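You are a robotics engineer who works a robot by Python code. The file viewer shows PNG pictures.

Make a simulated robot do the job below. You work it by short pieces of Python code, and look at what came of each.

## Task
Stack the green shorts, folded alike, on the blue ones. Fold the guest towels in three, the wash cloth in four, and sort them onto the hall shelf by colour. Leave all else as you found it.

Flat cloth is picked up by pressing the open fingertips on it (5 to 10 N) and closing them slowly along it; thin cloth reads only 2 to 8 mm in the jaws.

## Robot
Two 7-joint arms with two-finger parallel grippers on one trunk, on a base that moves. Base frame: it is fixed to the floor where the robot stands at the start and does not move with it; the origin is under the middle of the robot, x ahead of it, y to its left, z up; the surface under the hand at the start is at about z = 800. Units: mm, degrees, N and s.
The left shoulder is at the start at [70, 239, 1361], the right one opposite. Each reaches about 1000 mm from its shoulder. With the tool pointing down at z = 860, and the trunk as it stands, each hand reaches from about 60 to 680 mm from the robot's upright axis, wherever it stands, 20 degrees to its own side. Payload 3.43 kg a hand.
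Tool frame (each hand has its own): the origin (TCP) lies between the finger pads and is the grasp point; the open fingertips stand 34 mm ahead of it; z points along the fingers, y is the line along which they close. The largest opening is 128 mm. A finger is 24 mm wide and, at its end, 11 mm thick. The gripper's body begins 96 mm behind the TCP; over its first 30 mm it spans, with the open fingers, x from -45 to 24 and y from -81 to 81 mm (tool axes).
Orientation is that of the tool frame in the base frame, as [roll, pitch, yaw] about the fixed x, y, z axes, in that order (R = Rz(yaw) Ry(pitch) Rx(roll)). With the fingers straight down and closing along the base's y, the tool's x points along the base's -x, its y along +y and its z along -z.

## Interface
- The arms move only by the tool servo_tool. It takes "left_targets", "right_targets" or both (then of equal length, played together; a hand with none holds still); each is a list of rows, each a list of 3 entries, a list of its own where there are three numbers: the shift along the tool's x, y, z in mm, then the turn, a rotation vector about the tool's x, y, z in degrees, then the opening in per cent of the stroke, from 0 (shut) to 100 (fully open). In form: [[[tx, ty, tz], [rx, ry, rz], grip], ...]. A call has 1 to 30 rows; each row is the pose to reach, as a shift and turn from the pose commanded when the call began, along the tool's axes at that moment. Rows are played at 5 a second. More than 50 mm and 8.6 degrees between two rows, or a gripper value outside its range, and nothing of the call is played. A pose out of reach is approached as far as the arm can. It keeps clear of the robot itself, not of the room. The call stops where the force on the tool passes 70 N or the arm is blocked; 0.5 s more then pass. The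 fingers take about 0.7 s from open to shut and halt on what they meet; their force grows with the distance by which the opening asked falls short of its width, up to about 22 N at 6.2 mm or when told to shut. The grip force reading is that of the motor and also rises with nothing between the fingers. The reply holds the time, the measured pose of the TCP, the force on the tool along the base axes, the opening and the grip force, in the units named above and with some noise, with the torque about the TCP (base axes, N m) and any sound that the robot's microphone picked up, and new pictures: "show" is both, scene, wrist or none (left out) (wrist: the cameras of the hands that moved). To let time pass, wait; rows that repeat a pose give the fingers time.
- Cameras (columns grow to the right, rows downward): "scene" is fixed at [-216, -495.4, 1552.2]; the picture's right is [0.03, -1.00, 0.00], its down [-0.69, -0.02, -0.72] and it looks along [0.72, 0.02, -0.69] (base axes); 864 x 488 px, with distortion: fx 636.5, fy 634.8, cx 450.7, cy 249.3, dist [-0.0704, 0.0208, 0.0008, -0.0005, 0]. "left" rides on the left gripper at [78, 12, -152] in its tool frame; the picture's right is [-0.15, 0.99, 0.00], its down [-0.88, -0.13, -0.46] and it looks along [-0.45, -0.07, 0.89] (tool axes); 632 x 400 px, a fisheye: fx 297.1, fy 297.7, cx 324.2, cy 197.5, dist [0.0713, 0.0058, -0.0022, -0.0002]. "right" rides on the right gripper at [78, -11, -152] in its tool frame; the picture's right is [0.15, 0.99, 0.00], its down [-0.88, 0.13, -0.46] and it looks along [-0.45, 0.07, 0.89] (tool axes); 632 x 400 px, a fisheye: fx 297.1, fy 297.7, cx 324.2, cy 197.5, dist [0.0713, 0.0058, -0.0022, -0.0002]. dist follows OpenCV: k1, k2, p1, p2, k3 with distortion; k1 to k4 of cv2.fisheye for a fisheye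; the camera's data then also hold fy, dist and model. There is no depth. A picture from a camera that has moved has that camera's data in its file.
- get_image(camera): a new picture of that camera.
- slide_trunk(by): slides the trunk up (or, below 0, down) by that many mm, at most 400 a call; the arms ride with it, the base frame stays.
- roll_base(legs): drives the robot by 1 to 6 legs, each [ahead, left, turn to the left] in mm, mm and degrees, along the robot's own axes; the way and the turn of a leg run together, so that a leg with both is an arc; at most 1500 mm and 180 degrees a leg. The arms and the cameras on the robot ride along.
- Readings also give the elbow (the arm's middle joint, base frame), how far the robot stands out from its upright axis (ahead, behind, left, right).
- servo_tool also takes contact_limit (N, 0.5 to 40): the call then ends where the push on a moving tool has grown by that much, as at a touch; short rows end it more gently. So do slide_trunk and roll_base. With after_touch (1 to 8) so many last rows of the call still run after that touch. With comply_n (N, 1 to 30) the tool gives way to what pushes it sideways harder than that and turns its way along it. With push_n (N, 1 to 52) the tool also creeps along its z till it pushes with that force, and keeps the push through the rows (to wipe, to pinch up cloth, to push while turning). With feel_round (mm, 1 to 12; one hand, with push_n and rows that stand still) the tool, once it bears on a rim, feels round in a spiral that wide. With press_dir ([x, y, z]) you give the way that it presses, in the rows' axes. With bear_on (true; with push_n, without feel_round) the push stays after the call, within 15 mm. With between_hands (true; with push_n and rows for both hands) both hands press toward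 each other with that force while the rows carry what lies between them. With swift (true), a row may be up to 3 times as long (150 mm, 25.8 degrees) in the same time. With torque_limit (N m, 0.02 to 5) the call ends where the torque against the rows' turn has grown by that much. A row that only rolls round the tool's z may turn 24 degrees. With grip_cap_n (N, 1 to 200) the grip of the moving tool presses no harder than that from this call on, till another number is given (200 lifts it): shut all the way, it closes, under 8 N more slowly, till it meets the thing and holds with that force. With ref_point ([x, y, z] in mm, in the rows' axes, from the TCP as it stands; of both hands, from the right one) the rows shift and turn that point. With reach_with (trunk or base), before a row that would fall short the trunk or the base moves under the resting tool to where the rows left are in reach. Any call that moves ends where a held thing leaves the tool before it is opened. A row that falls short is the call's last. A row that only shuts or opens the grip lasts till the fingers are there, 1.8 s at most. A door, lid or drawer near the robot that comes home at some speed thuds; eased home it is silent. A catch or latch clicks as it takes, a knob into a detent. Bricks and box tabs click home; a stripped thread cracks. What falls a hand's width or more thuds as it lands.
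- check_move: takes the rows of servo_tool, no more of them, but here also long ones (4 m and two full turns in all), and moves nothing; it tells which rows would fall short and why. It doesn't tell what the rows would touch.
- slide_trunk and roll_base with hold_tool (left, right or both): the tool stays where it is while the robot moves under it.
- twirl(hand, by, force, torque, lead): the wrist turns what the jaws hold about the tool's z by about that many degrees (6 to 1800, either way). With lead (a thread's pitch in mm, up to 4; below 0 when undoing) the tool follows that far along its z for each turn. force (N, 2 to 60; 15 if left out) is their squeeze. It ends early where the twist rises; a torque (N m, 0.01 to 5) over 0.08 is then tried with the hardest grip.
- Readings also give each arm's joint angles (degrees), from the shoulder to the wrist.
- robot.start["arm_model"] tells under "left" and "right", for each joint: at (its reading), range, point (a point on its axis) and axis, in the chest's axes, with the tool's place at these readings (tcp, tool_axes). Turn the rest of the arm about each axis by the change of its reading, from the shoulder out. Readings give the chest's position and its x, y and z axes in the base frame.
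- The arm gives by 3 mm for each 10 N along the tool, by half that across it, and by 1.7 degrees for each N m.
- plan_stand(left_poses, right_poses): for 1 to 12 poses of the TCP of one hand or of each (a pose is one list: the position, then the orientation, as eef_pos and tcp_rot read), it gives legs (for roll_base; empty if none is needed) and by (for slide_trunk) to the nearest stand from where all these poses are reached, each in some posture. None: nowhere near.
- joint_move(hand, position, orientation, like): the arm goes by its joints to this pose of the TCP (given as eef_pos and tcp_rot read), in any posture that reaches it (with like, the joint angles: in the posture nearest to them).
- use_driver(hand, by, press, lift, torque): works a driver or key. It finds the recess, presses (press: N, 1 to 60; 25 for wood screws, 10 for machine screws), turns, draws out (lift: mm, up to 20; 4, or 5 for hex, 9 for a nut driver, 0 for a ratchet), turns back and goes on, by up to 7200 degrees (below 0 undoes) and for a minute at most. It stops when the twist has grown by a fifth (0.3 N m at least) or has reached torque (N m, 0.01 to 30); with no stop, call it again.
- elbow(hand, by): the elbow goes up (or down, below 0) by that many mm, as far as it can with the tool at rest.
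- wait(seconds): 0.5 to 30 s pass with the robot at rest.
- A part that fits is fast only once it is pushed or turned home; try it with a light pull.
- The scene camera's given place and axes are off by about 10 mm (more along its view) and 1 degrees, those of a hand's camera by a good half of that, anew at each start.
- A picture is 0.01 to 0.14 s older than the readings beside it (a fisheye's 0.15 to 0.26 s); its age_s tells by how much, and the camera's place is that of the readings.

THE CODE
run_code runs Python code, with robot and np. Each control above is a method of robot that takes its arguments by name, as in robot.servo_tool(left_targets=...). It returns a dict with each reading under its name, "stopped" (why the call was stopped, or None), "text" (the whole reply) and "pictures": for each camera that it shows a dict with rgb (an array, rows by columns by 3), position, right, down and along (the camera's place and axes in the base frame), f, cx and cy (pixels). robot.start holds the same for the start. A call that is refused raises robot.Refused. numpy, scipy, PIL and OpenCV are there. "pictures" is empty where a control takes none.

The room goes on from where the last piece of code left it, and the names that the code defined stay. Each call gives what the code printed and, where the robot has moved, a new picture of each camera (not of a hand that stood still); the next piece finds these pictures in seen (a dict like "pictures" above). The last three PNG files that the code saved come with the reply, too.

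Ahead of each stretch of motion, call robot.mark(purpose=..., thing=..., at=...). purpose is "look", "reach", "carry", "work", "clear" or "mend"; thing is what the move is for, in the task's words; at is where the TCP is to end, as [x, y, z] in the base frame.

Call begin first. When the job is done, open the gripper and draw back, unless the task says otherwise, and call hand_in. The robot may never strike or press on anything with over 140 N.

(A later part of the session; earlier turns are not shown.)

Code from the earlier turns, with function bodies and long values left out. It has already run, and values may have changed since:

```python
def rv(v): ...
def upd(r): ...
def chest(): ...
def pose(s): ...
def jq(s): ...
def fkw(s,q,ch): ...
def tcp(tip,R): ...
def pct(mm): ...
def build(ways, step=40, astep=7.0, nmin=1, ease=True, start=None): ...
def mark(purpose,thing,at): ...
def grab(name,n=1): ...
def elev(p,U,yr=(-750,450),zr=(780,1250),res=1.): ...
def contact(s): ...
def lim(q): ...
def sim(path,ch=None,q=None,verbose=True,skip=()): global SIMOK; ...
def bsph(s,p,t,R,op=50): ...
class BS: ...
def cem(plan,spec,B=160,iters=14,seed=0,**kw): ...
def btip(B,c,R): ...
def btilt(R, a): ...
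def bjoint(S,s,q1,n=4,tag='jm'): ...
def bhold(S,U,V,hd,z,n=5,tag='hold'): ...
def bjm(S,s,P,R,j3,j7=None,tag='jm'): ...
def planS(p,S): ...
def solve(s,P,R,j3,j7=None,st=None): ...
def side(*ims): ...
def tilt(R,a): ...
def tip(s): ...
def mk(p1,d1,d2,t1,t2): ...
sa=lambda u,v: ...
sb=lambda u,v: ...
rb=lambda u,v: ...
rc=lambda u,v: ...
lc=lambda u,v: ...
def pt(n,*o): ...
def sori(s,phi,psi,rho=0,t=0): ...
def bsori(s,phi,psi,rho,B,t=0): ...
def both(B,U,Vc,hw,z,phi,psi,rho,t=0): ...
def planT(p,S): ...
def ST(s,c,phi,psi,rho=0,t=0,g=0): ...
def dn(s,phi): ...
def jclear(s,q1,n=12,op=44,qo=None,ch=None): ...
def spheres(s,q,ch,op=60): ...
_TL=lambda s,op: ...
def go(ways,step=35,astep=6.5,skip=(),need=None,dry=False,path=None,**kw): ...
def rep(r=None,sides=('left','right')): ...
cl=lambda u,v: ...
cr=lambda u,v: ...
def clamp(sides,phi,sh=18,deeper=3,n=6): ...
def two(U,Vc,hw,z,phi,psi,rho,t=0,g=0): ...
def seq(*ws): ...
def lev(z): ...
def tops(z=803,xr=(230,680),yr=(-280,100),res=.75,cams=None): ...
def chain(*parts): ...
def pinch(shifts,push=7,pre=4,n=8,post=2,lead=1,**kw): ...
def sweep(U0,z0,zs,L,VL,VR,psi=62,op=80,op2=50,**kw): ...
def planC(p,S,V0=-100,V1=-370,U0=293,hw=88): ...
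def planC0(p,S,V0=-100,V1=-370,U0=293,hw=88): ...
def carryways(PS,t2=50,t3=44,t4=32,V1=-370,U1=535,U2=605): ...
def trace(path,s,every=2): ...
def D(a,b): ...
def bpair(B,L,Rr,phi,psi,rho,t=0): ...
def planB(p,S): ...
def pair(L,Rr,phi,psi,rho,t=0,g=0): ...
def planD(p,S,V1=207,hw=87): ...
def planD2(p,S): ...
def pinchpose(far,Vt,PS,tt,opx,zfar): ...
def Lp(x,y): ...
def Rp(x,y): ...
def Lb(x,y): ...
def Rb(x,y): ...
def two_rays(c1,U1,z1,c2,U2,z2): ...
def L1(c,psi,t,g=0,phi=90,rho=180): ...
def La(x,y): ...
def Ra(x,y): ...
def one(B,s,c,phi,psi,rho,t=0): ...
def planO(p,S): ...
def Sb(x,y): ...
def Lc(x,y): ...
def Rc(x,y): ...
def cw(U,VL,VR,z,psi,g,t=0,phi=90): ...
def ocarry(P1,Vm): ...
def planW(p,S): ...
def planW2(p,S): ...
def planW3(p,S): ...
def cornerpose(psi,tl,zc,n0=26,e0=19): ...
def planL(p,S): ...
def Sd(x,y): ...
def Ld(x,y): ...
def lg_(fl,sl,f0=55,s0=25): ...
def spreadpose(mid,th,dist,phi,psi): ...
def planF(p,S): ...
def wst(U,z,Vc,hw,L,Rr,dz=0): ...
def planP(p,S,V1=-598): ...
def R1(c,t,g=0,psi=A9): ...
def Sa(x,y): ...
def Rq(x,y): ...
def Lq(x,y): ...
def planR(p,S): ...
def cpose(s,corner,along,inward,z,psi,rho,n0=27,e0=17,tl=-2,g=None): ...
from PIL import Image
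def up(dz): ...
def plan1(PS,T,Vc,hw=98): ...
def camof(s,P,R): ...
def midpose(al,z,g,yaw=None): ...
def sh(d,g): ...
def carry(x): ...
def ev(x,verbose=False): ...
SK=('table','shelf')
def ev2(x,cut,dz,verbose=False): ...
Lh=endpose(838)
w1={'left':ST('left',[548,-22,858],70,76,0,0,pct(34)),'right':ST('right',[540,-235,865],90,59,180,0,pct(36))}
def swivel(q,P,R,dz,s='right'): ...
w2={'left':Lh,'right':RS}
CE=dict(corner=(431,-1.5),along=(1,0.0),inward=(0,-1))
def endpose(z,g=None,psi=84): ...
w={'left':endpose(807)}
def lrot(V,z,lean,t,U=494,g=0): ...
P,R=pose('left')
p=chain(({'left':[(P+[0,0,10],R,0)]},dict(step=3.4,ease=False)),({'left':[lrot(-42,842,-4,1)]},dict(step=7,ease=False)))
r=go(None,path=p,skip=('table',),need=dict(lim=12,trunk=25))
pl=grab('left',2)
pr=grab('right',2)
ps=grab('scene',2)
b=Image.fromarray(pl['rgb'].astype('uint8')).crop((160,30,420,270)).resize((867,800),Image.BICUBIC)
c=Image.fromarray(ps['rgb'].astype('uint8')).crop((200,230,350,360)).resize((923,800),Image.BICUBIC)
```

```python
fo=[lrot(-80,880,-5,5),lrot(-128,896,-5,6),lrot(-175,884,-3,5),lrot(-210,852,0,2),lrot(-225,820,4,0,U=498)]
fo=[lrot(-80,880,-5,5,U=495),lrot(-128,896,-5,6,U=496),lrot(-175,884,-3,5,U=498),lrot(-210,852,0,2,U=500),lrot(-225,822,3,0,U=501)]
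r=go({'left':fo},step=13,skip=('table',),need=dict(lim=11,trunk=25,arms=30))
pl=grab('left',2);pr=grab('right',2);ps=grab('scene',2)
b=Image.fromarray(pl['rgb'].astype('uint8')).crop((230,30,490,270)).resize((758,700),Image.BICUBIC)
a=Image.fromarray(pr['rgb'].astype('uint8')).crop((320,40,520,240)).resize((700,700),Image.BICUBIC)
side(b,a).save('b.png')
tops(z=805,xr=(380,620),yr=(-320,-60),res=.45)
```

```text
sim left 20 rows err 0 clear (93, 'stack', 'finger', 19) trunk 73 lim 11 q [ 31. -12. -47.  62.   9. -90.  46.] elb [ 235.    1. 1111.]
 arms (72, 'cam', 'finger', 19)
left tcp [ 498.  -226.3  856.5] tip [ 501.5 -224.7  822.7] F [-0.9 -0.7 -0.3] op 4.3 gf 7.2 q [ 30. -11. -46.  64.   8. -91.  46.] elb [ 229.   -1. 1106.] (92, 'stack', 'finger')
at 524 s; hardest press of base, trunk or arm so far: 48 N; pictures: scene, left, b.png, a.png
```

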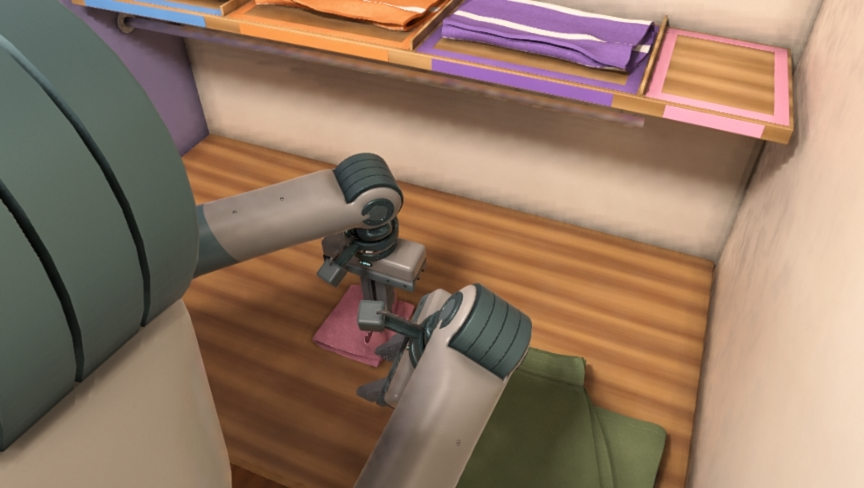

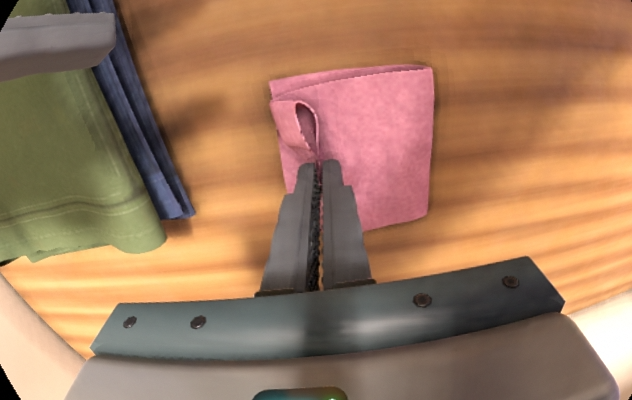

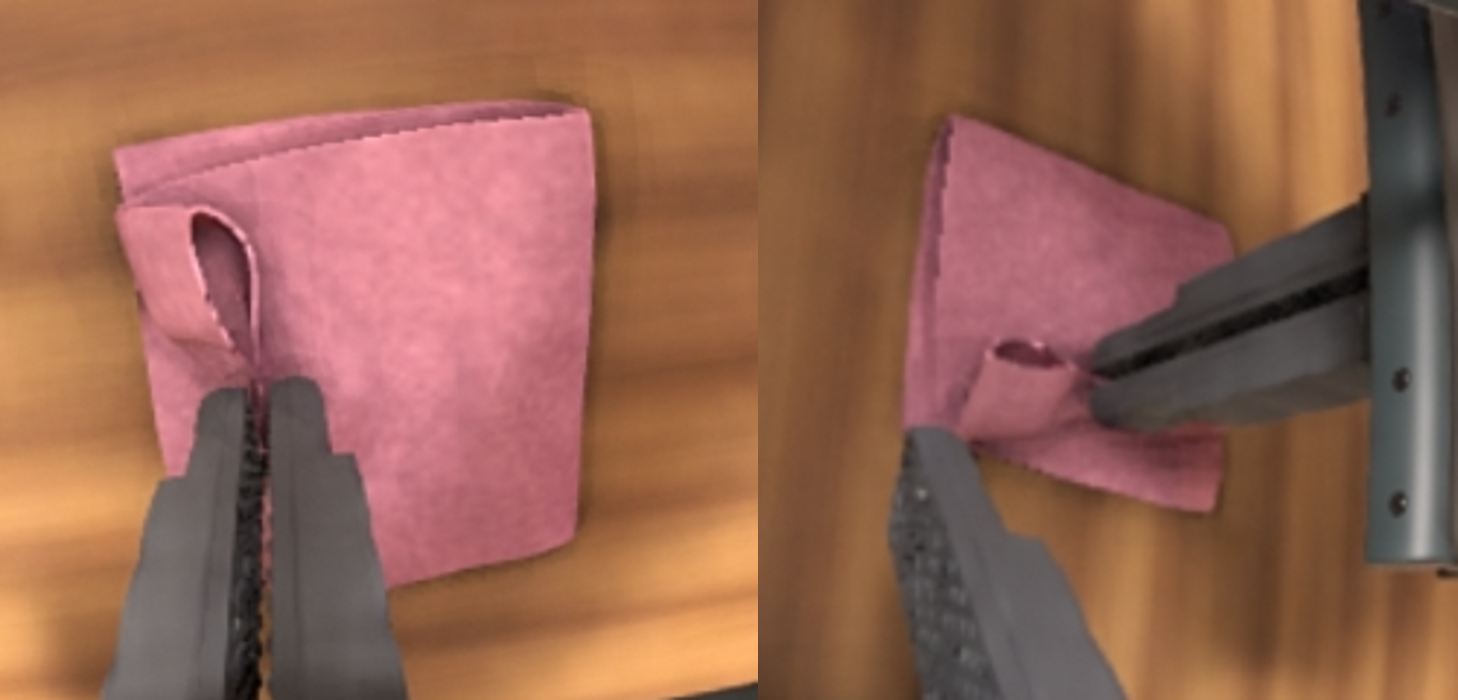

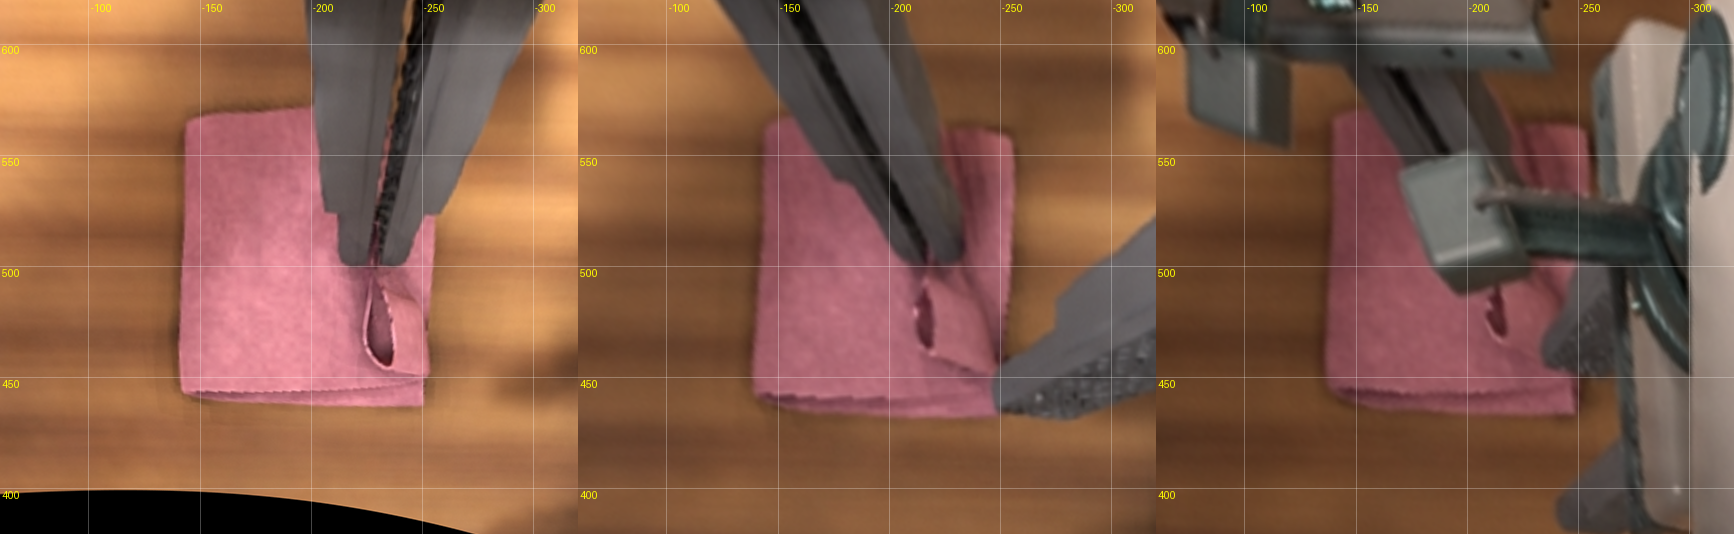

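```python
fb=[lrot(-206,850,0,2,U=498),lrot(-166,878,-3,5,U=495),lrot(-112,884,-5,5,U=492)]
ff=[lrot(-150,878,-2,4,U=492),lrot(-184,853,3,2,U=492),lrot(-205,821,8,0,U=493)]
mark('mend','wash cloth: re-lay the second fold evenly',ff[-1][0])
p=chain(({'left':fb},dict(step=16)),({'left':ff},dict(step=13)))
r=go(None,path=p,skip=('table',),need=dict(lim=10,trunk=25,arms=30))
pl=grab('left',2);pr=grab('right',2);ps=grab('scene',2)
b=Image.fromarray(pl['rgb'].astype('uint8')).crop((230,30,490,270)).resize((758,700),Image.BICUBIC)
a=Image.fromarray(pr['rgb'].astype('uint8')).crop((320,40,520,240)).resize((700,700),Image.BICUBIC)
side(b,a).save('b.png')
tops(z=805,xr=(380,620),yr=(-320,-60),res=.45)
```

```text
sim left 21 rows err 0 clear (98, 'stack', 'finger', 0) trunk 72 lim 12 q [ 31. -11. -48.  63.   6. -94.  47.] elb [ 231.    2. 1107.]
 arms (71, 'body', 'finger', 20)
left tcp [ 488.9 -209.6  853.6] tip [ 492.7 -204.8  820.2] F [-0.2 -0.3  0.1] op 4.3 gf 6.7 q [ 30. -10. -49.  65.   6. -94.  48.] elb [ 231.    6. 1104.] (100, 'stack', 'body')
at 529 s; hardest press of base, trunk or arm so far: 48 N; pictures: scene, left, b.png, a.png
```

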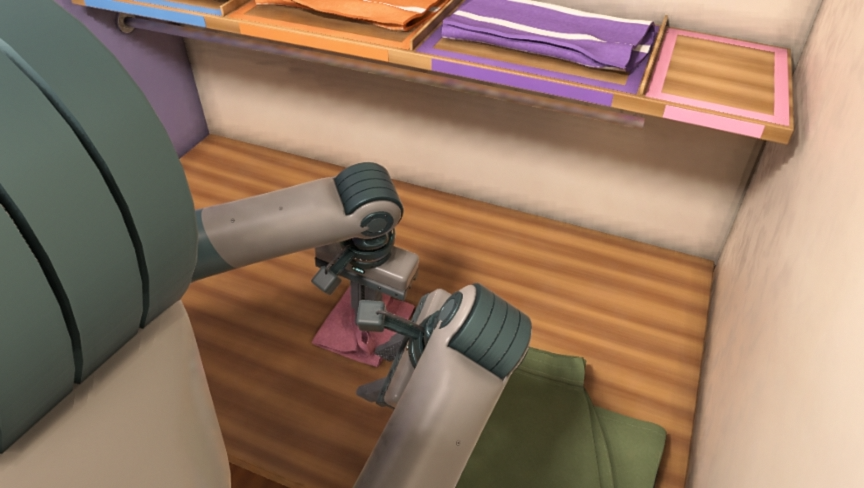

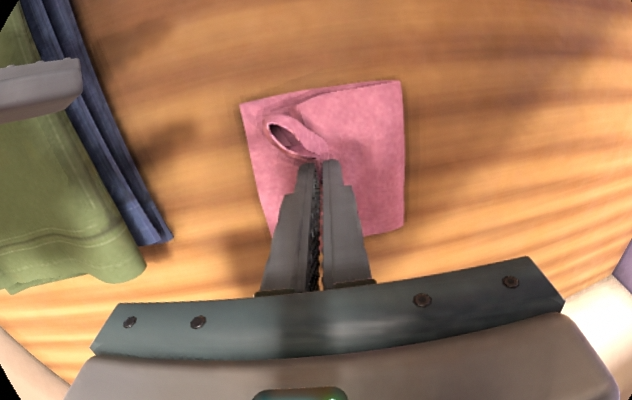

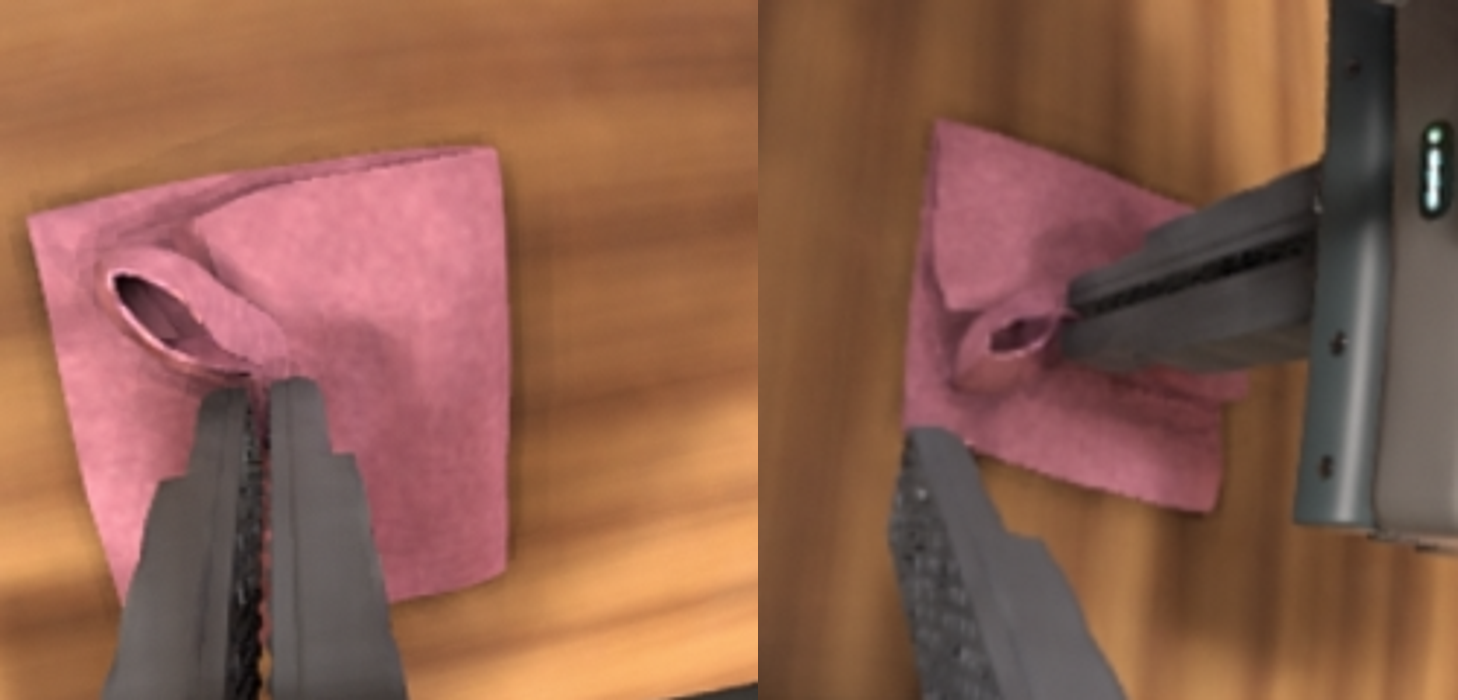

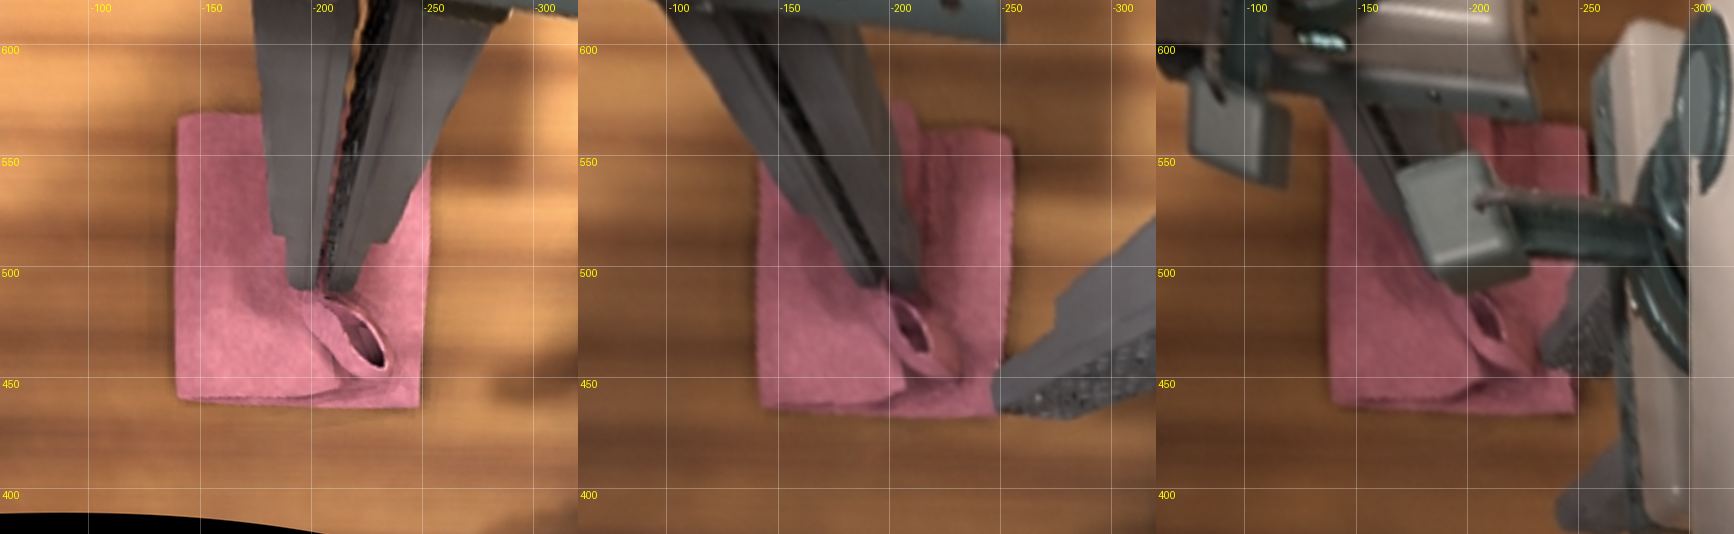

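```python
fb=[lrot(-200,850,3,2,U=493),lrot(-165,880,-1,5,U=493),lrot(-110,886,-5,5,U=493),lrot(-62,858,-6,2,U=494),lrot(-42,830,-6,0,U=494)]
ff=[lrot(-66,852,-4,1,U=494),lrot(-98,871,-2,3,U=494),lrot(-135,874,0,3,U=494)]
mark('mend','wash cloth: re-lay the second fold evenly',ff[-1][0])
p=chain(({'left':fb},dict(step=19)),({'left':ff},dict(step=13)))
r=go(None,path=p,skip=('table',),need=dict(lim=10,trunk=25,arms=30))
pl=grab('left',2);pr=grab('right',2);ps=grab('scene',2)
b=Image.fromarray(pl['rgb'].astype('uint8')).crop((150,30,410,270)).resize((758,700),Image.BICUBIC)
a=Image.fromarray(pr['rgb'].astype('uint8')).crop((320,10,520,210)).resize((700,700),Image.BICUBIC)
side(b,a).save('b.png')
side(elev(ps,436,yr=(-280,-40),zr=(780,920),res=.25),elev(pl,436,yr=(-280,-40),zr=(780,920),res=.25)).save('a.png')
```

```text
sim left 23 rows err 0 clear (97, 'casing', 'elbow', 12) trunk 75 lim 13 q [ 26.   1. -44.  88.  13. -99.  44.] elb [ 211.   94. 1079.]
 arms (75, 'body', 'finger', 0)
left tcp [ 488.5 -135.8  908.4] tip [ 493.6 -135.8  874.8] F [-0.1  0.1  0.7] op 4.3 gf 7.4 q [  26.    1.  -43.   88.   13. -100.   44.] elb [ 212.   93. 1077.] (126, 'shelf', 'wrist')
at 534 s; hardest press of base, trunk or arm so far: 48 N; pictures: scene, left, b.png, a.png
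```

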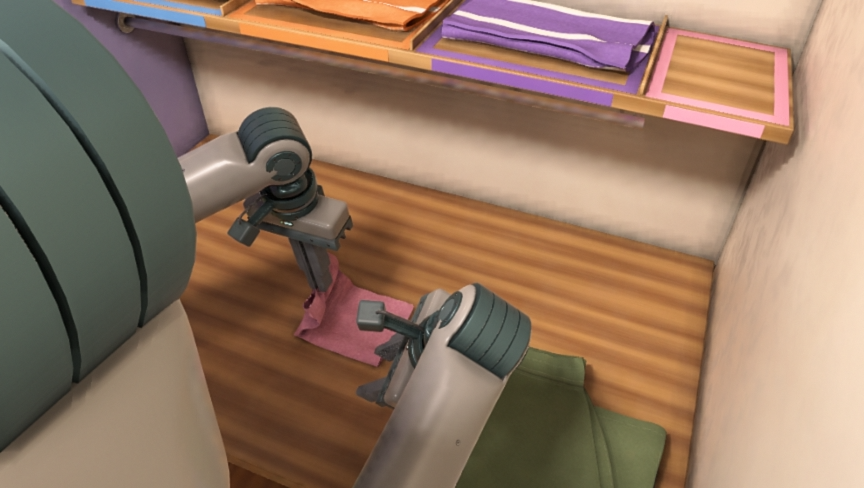

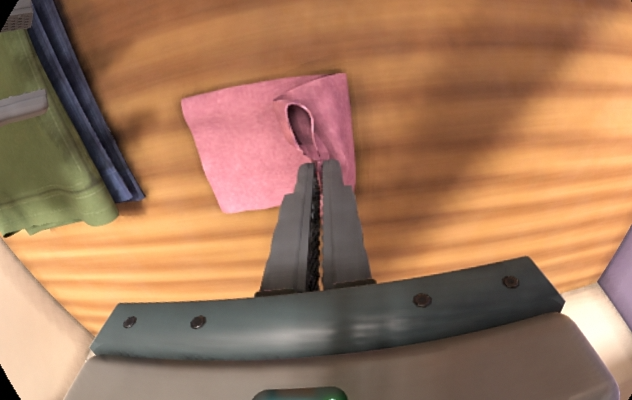

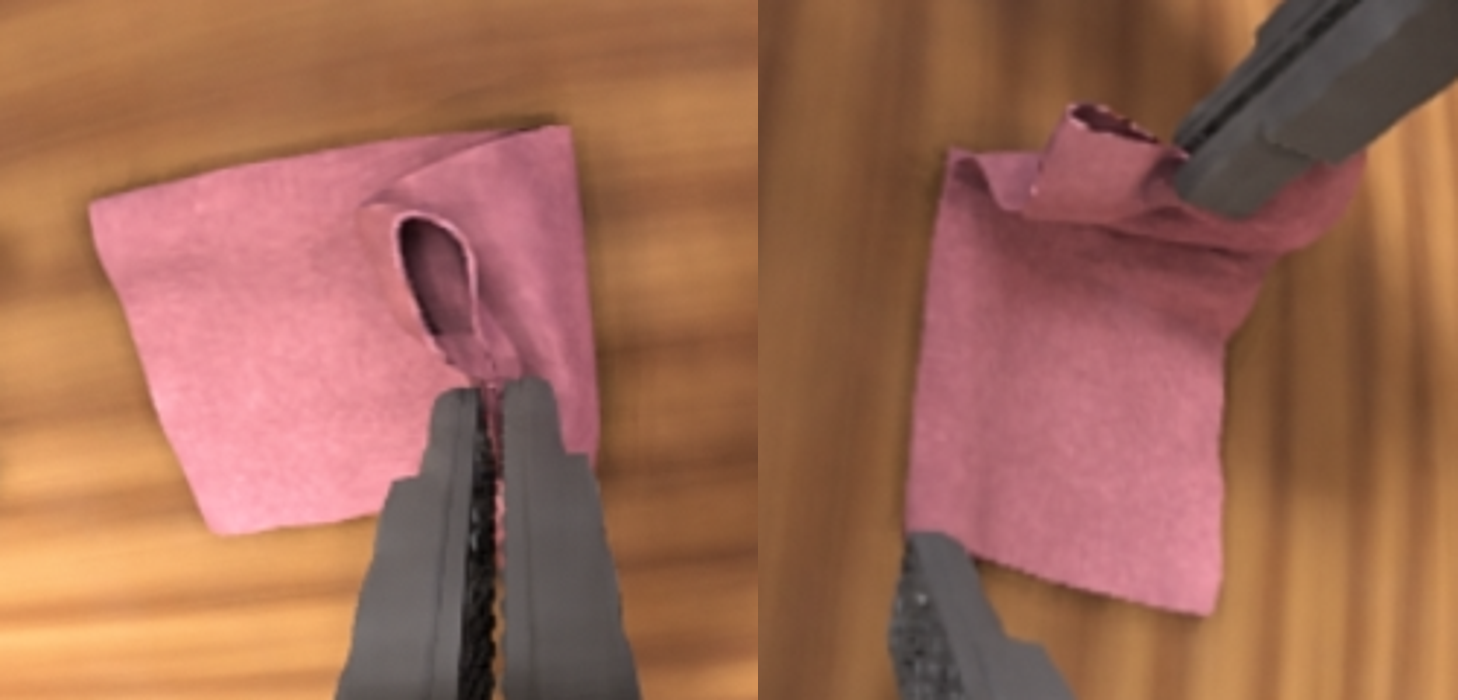

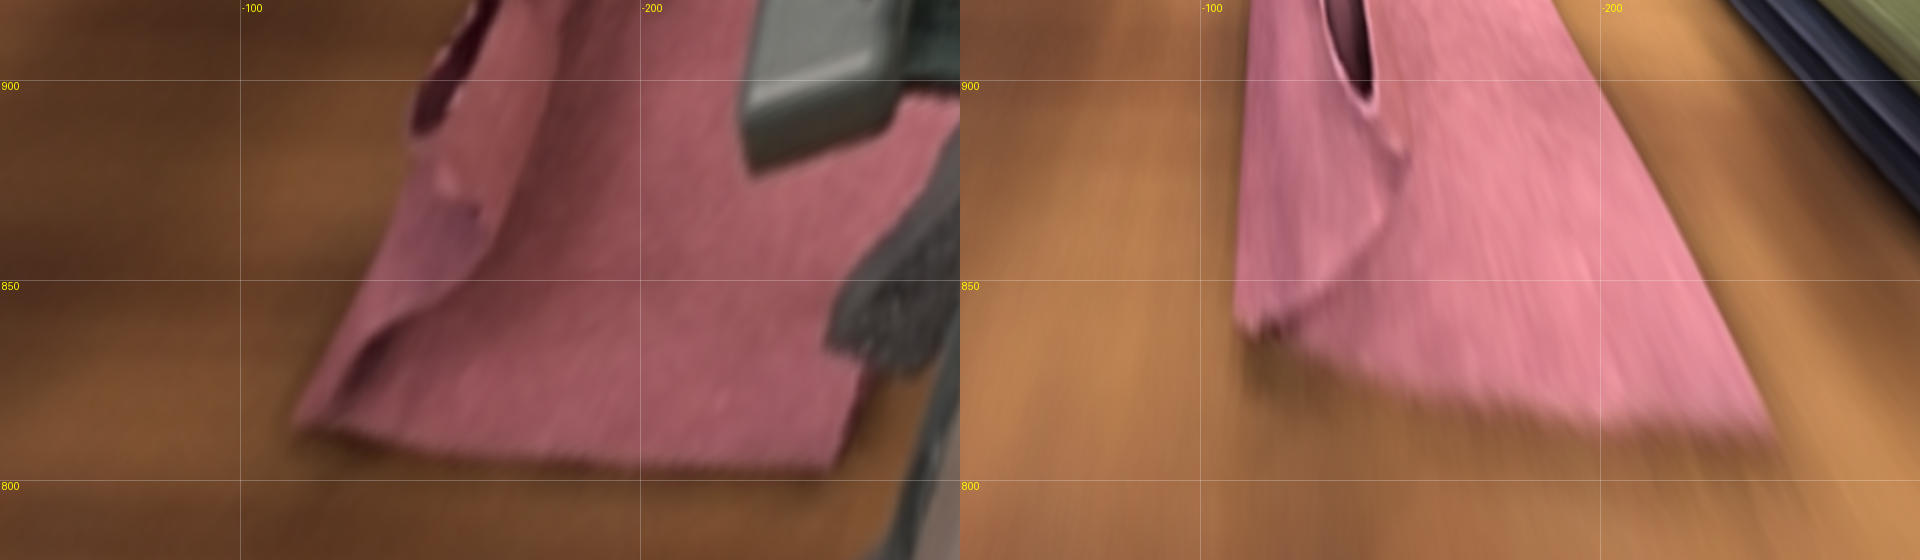

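```python
ff=[lrot(-170,868,3,3,U=494),lrot(-197,848,6,1,U=494),lrot(-212,823,8,0,U=494)]
mark('work','wash cloth: second fold',ff[-1][0])
r=go({'left':ff},step=10,skip=('table',),need=dict(lim=10,trunk=25,arms=30))
pl=grab('left',2);pr=grab('right',2);ps=grab('scene',2)
b=Image.fromarray(pl['rgb'].astype('uint8')).crop((210,30,470,270)).resize((758,700),Image.BICUBIC)
a=Image.fromarray(pr['rgb'].astype('uint8')).crop((320,30,520,230)).resize((700,700),Image.BICUBIC)
side(b,a).save('b.png')
tops(z=805,xr=(380,620),yr=(-320,-60),res=.45)
```

```text
sim left 12 rows err 0 clear (96, 'stack', 'body', 11) trunk 71 lim 11 q [ 31. -12. -49.  62.   6. -94.  47.] elb [ 235.   -3. 1111.]
 arms (69, 'cam', 'finger', 11)
left tcp [ 491.8 -217.3  856.6] tip [ 495.4 -212.6  823.1] F [ 0.3 -0.3  0.4] op 4.3 gf 7.5 q [ 31. -11. -49.  63.   6. -94.  48.] elb [ 235.    1. 1108.] (99, 'stack', 'body')
at 537 s; hardest press of base, trunk or arm so far: 48 N; pictures: scene, left, b.png, a.png
```

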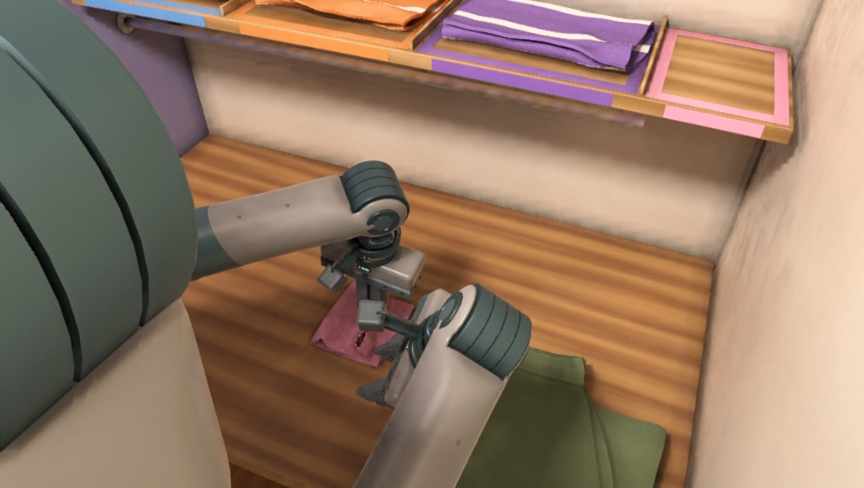

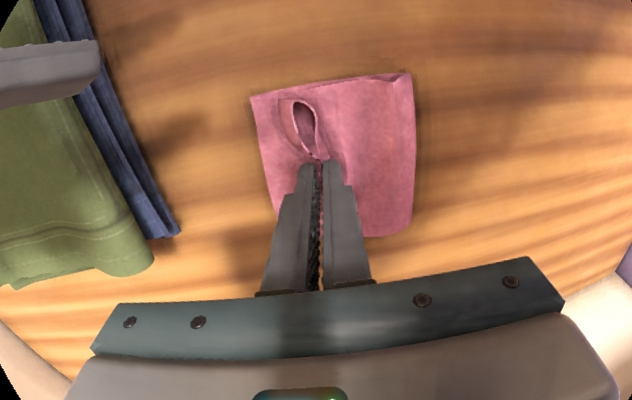

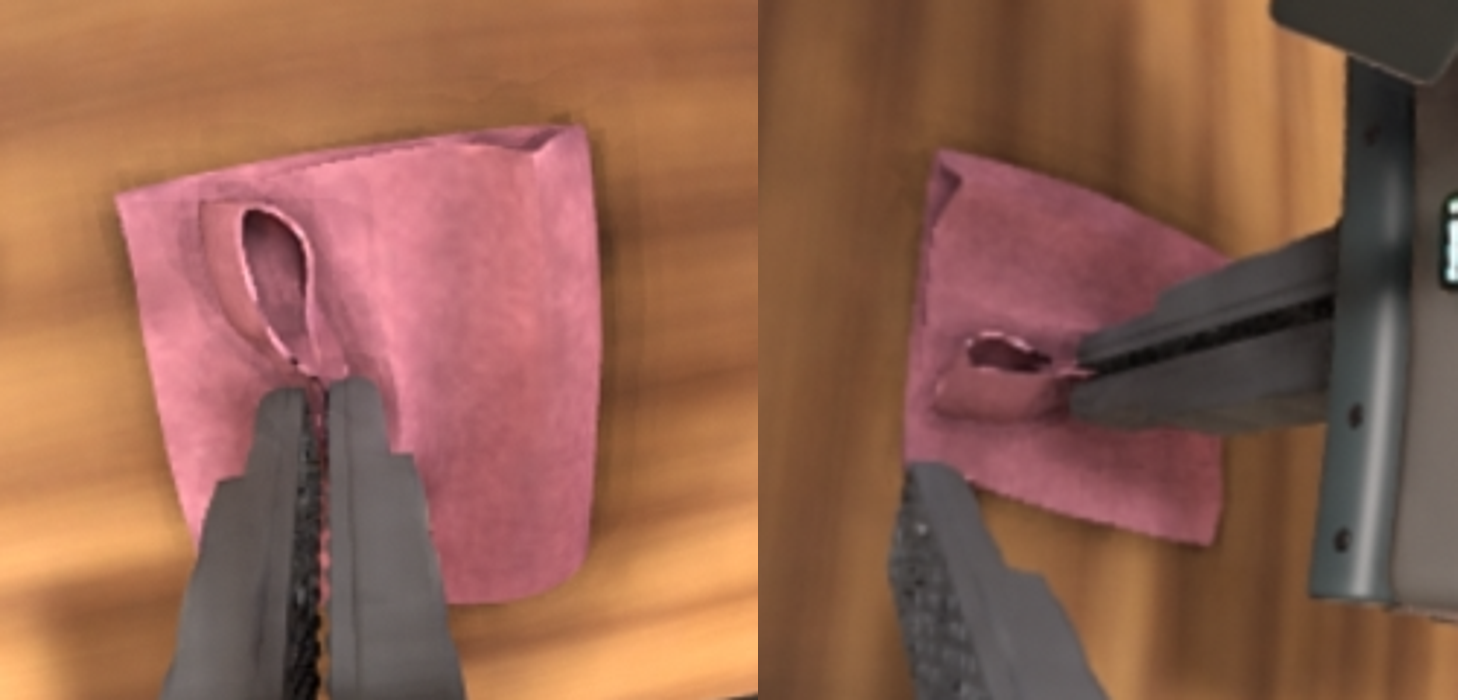

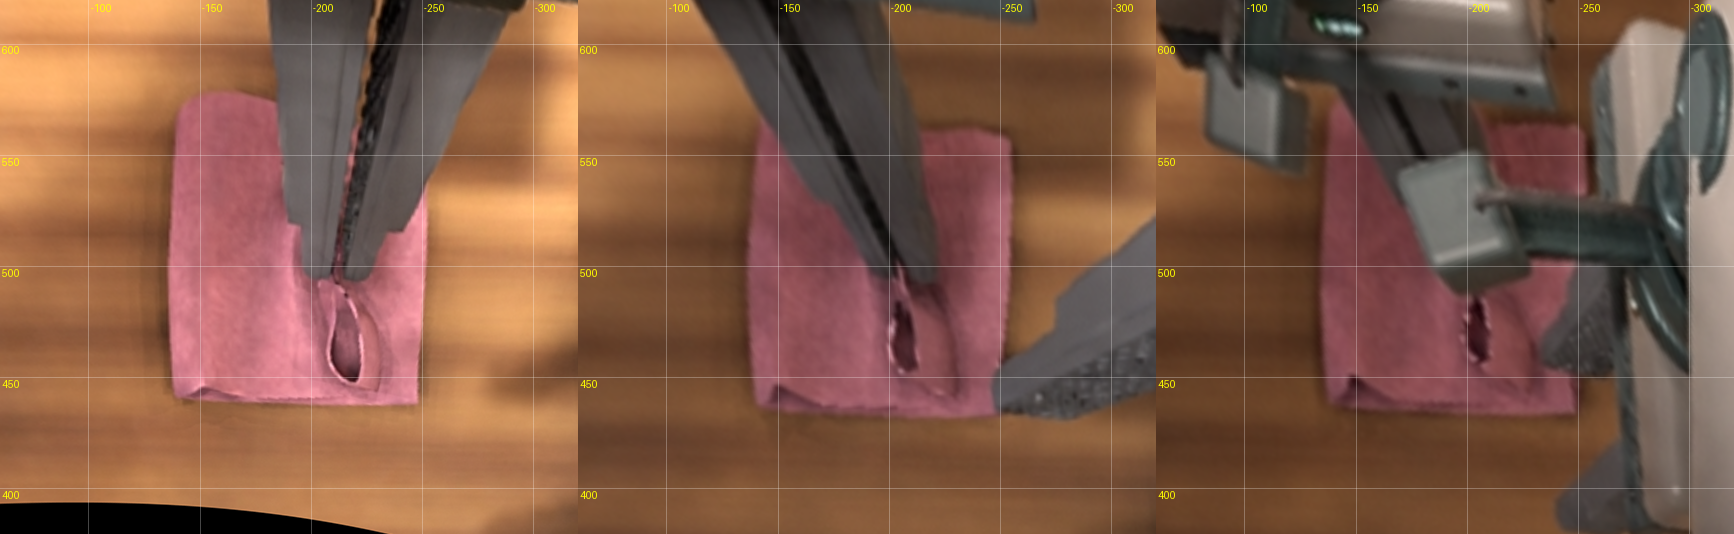

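```python
rl=[lrot(-224,824,6,0,U=492,g=pct(22)),lrot(-243,831,1,0,U=488,g=pct(24)),lrot(-240,868,-3,3,U=490,g=pct(26))]
LP=ST('left',[520,-20,895],25,72,0,0,pct(26))
mark('clear','wash cloth',LP[0])
p=chain(({'left':rl[:2]},dict(step=6,ease=False)),({'left':[rl[2],lrot(-150,895,-8,6,U=505,g=pct(26)),LP]},dict(step=30)))
r=go(None,path=p,skip=('table',),need=dict(lim=10,trunk=25,arms=30,clear=30))
pl=grab('left',2);pr=grab('right',2);ps=grab('scene',2)
b=Image.fromarray(pl['rgb'].astype('uint8')).crop((40,100,240,300)).resize((700,700),Image.BICUBIC)
a=Image.fromarray(pr['rgb'].astype('uint8')).crop((320,30,520,230)).resize((700,700),Image.BICUBIC)
c=Image.fromarray(ps['rgb'].astype('uint8')).crop((300,270,430,380)).resize((590,500),Image.BICUBIC)
side(b,a,c).save('b.png')
tops(z=807,xr=(380,620),yr=(-320,-60),res=.45)
```

```text
sim left 15 rows err 0 clear (33, 'casing', 'elbow', 14) trunk 68 lim 11 q [ 25.  20. -42. 100.  26. -88.  19.] elb [ 195.  236. 1093.]
 arms (65, 'cam', 'finger', 1)
left tcp [510.3 -13.4 927. ] tip [519.7 -17.8 894.6] F [ 0.6  0.4 -0.5] op 26.7 gf 0.1 q [ 26.  22. -44. 101.  27. -87.  21.] elb [ 198.  243. 1097.] (22, 'casing', 'elbow')
at 541 s; hardest press of base, trunk or arm so far: 48 N; pictures: scene, left, b.png, a.png
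```

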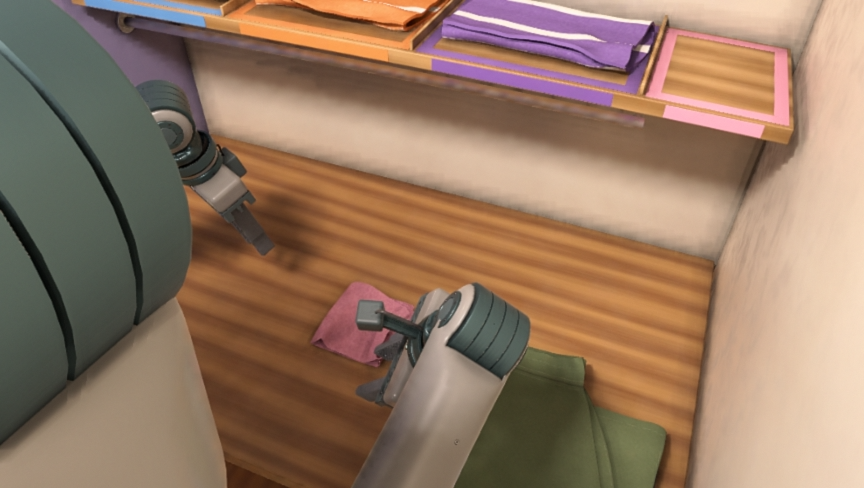

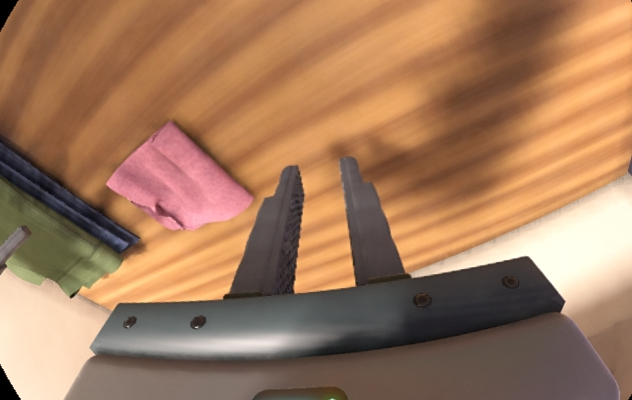

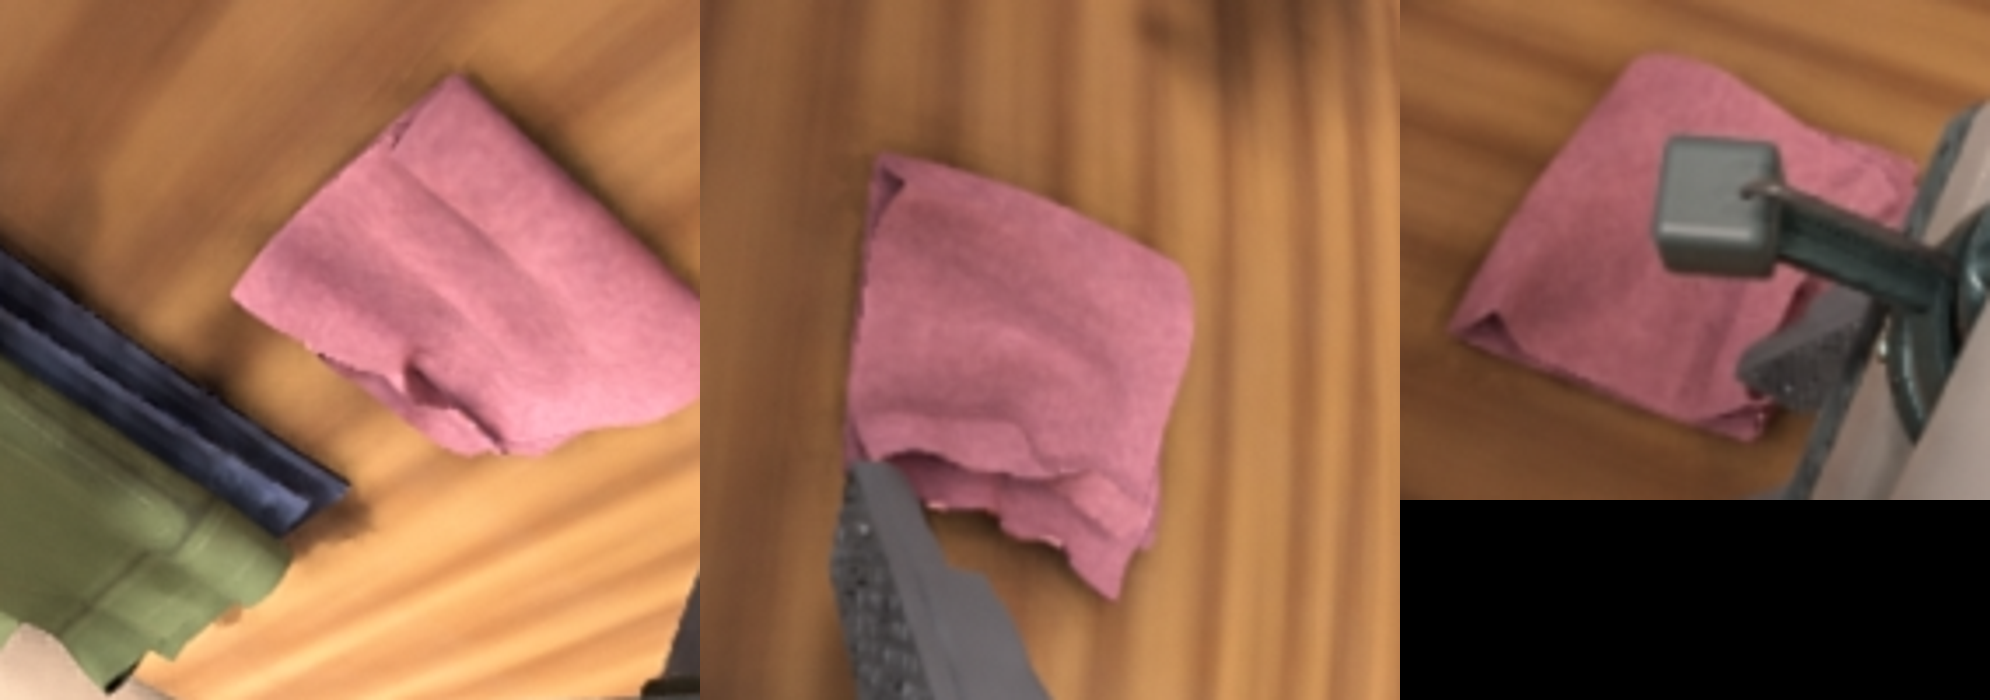

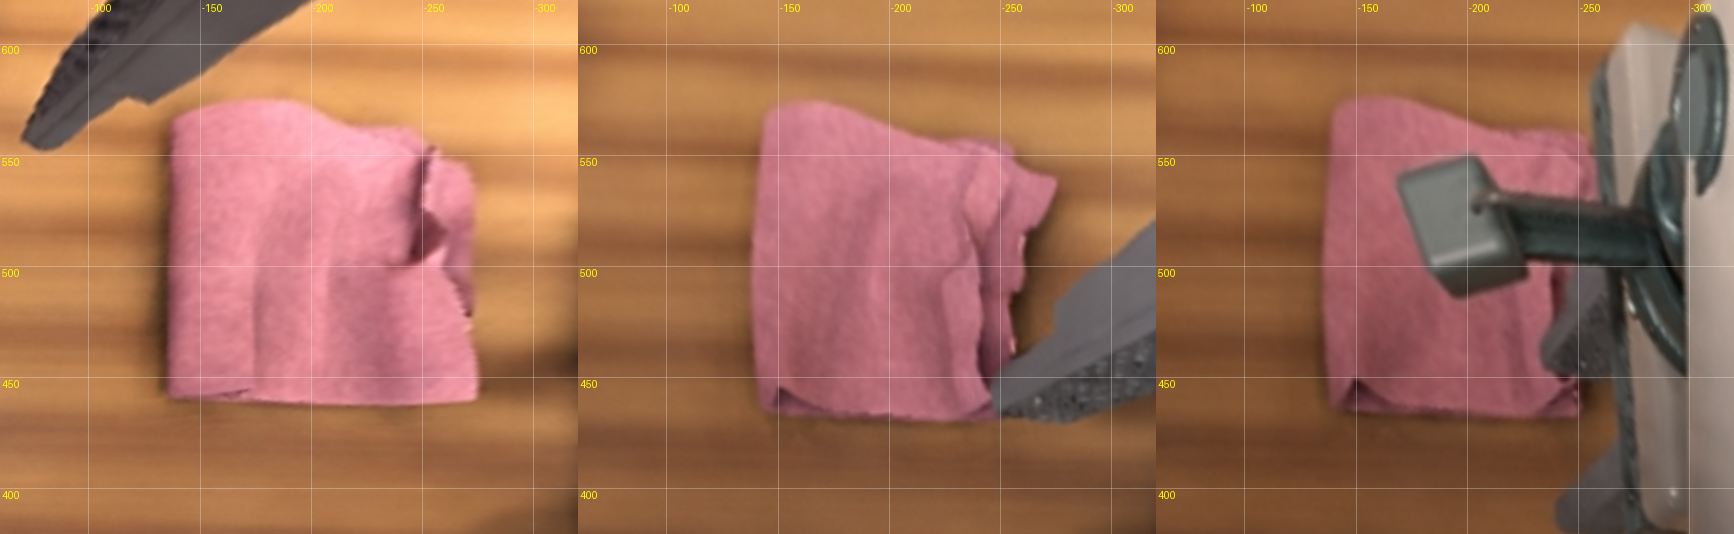

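```python
CH=chest()
def pk(z,psi,t=6,opx=42,V=-194,edge=437,n0=34,g=None):
    R=sori('right',90,psi,180,t); a=np.radians(t)
    c=np.array([edge+n0-opx/2*np.cos(a),V,z+opx/2*np.sin(a)])   # z: near fingertip
    return (tcp(c,R),R,pct(opx) if g is None else g)
for psi,dz in [(90,0),(92,0),(92,8),(95,8)]:
    RR=lambda c,t:ST('right',c,90,psi,180,t)
    q0=swivel(jq('right'),*pose('right'),dz) if dz else jq('right')
    print('psi',psi,dz)
    ap=[ST('right',[415,-235,880],90,(56+psi)/2,180,14,pct(42)),pk(840,psi),pk(804,psi)]
    q=sim(build({'right':ap},step=22,astep=6),q={'right':q0},skip=('table',))
    ca=[RR([472,-196,860],9),RR([500,-210,940],20),RR([550,-300,1030],34),RR([585,-420,1130],48),RR([595,-560,1295],62),RR([700,-595,1335],64),RR([800,-598,1305],60)]
    la=[RR([775,-598,1275],55),RR([745,-598,1248],50),RR([720,-598,1224],46),RR([702,-598,1206],43)]
    sim(build({'right':ca+la},step=35,astep=7,start={'right':ap[-1][:2]}),q=q,skip=SK)
```

```text
psi 90 0
 sim right 10 rows err 0 clear (60, 'stack', 'finger', 0) trunk 19 lim 14 q [  9.  -9. -16.  90.  -8. -95. 106.] elb [ 100. -293. 1043.]
 arms (21, 'body', 'cam', 7)
 sim right 30 rows err 0 clear (18, 'rwall', 'body', 24) trunk 26 lim 13 q [ 39.  24.  10.  95.  24. -95.  84.] elb [ 274. -547. 1175.]
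 arms (16, 'body', 'cam', 1)
psi 92 0
 sim right 10 rows err 0 clear (60, 'stack', 'finger', 0) trunk 18 lim 13 q [  9.  -9. -17.  89. -10. -96. 107.] elb [ 102. -289. 1044.]
 arms (16, 'body', 'cam', 7)
 sim right 30 rows err 0 clear (24, 'rwall', 'body', 24) trunk 25 lim 12 q [ 39.  24.   9.  96.  22. -95.  84.] elb [ 275. -544. 1173.]
 arms (10, 'body', 'cam', 1)
psi 92 8
 sim right 10 rows err 0 clear (60, 'stack', 'finger', 0) trunk 60 lim 13 q [ 12.  -3. -25.  89.  -2. -96. 115.] elb [ 118. -330. 1042.]
 arms (16, 'body', 'cam', 7)
 sim right 30 rows err 0 clear (7, 'rwall', 'elbow', 20) trunk 61 lim 11 q [ 39.  31.   1.  96.  29. -92.  92.] elb [ 258. -586. 1187.]
 arms (10, 'body', 'cam', 1)
psi 95 8
 sim right 10 rows err 0 clear (60, 'stack', 'finger', 0) trunk 59 lim 12 q [ 12.  -4. -27.  88.  -5. -97. 116.] elb [ 122. -324. 1044.]
 arms (9, 'body', 'cam', 7)
 sim right 30 rows err 0 clear (11, 'rwall', 'elbow', 20) trunk 60 lim 10 q [ 39.  30.  -0.  97.  25. -92.  94.] elb [ 260. -582. 1185.]
 arms (1, 'body', 'cam', 1)
at 541 s; hardest press of base, trunk or arm so far: 48 N; pictures: none, as the robot has not moved
```

```python
ql=swivel(jq('left'),*pose('left'),-35,'left'); print(ql.round(),fkw('left',ql,CH)[0][3].round())
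LP=ST('left',[560,70,895],50,70,0,0,pct(60))
for psi,dz,V1,t1 in [(94,0,-540,64),(94,2,-540,64),(94,3,-520,66),(96,2,-540,64),(94,2,-560,60)]:
    RR=lambda c,t:ST('right',c,90,psi,180,t)
    q0=swivel(jq('right'),*pose('right'),dz) if dz else jq('right')
    print('psi',psi,dz,V1,t1,fkw('right',q0,CH)[0][3].round())
    ap=[ST('right',[415,-235,880],90,(56+psi)/2,180,14,pct(42)),pk(840,psi),pk(804,psi)]
    q=sim(build({'right':ap,'left':[LP]*3},step=22,astep=6),q={'right':q0,'left':ql},skip=('table',))
    ca=[RR([472,-196,860],9),RR([500,-210,940],21),RR([550,-300,1030],35),RR([585,-420,1130],49),RR([597,V1,1290],t1),RR([700,-585,1330],63),RR([795,-590,1300],59)]
    la=[RR([772,-590,1272],55),RR([745,-590,1248],50),RR([720,-590,1224],46),RR([702,-590,1206],43)]
    sim(build({'right':ca+la},step=35,astep=7,start={'right':ap[-1][:2]}),q=q,skip=SK)
```

```text
[ 19.  11. -29. 100.  18. -93.   7.] [ 163.  181. 1061.]
psi 94 0 -540 64 [ -24. -387. 1026.]
 sim right 13 rows err 0 clear (58, 'stack', 'finger', 0) trunk 17 lim 13 q [ 10. -10. -18.  88. -12. -96. 108.] elb [ 104. -286. 1045.]
 sim left 13 rows err 0 clear (1, 'casing', 'elbow', 6) trunk 130 lim 23 q [ 24.  24. -27.  91.  40. -85. -24.] elb [ 191.  268. 1101.]
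 arms (125, 'body', 'cam', 10)
 sim right 29 rows err 0 clear (39, 'rwall', 'body', 23) trunk 24 lim 13 q [ 39.  23.   7.  98.  20. -95.  87.] elb [ 274. -541. 1171.]
 arms (121, 'body', 'cam', 1)
psi 94 2 -540 64 [ -23. -414. 1028.]
 sim right 13 rows err 0 clear (58, 'stack', 'finger', 0) trunk 36 lim 13 q [ 11.  -7. -21.  88.  -9. -97. 111.] elb [ 110. -302. 1044.]
 sim left 13 rows err 0 clear (1, 'casing', 'elbow', 6) trunk 130 lim 23 q [ 24.  24. -27.  91.  40. -85. -24.] elb [ 191.  268. 1101.]
 arms (125, 'body', 'cam', 10)
 sim right 29 rows err 0 clear (39, 'rwall', 'body', 23) trunk 40 lim 12 q [ 39.  26.   4.  98.  22. -94.  90.] elb [ 268. -558. 1176.]
 arms (121, 'body', 'cam', 1)
psi 94 3 -520 66 [ -24. -422. 1029.]
 sim right 13 rows err 0 clear (58, 'stack', 'finger', 0) trunk 42 lim 13 q [ 11.  -7. -22.  88.  -8. -97. 112.] elb [ 112. -307. 1043.]
 sim left 13 rows err 0 clear (1, 'casing', 'elbow', 6) trunk 130 lim 23 q [ 24.  24. -27.  91.  40. -85. -24.] elb [ 191.  268. 1101.]
 arms (125, 'body', 'cam', 10)
 sim right 29 rows err 0 clear (37, 'rwall', 'elbow', 20) trunk 45 lim 11 q [ 39.  27.   2.  98.  23. -94.  91.] elb [ 266. -565. 1178.]
 arms (121, 'body', 'cam', 1)
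psi 96 2 -540 64 [ -23. -414. 1028.]
 sim right 13 rows err 0 clear (58, 'stack', 'finger', 0) trunk 34 lim 12 q [ 11.  -8. -22.  87. -11. -97. 112.] elb [ 112. -299. 1045.]
 sim left 13 rows err 0 clear (0, 'casing', 'elbow', 6) trunk 130 lim 23 q [ 24.  24. -27.  91.  40. -85. -24.] elb [ 191.  268. 1101.]
 arms (119, 'body', 'cam', 10)
 sim right 29 rows err 0 clear (45, 'rwall', 'body', 24) trunk 39 lim 11 q [ 39.  26.   3.  98.  20. -94.  91.] elb [ 269. -555. 1175.]
 arms (115, 'body', 'cam', 1)
psi 94 2 -560 60 [ -23. -414. 1028.]
 sim right 13 rows err 0 clear (58, 'stack', 'finger', 0) trunk 36 lim 13 q [ 11.  -7. -21.  88.  -9. -97. 111.] elb [ 110. -302. 1044.]
 sim left 13 rows err 0 clear (1, 'casing', 'elbow', 6) trunk 130 lim 23 q [ 24.  24. -27.  91.  40. -85. -24.] elb [ 191.  268. 1101.]
 arms (125, 'body', 'cam', 10)
 sim right 29 rows err 0 clear (39, 'rwall', 'body', 23) trunk 40 lim 12 q [ 39.  26.   4.  98.  22. -94.  89.] elb [ 269. -555. 1175.]
 arms (121, 'body', 'cam', 1)
at 541 s; hardest press of base, trunk or arm so far: 48 N; pictures: none, as the robot has not moved
```

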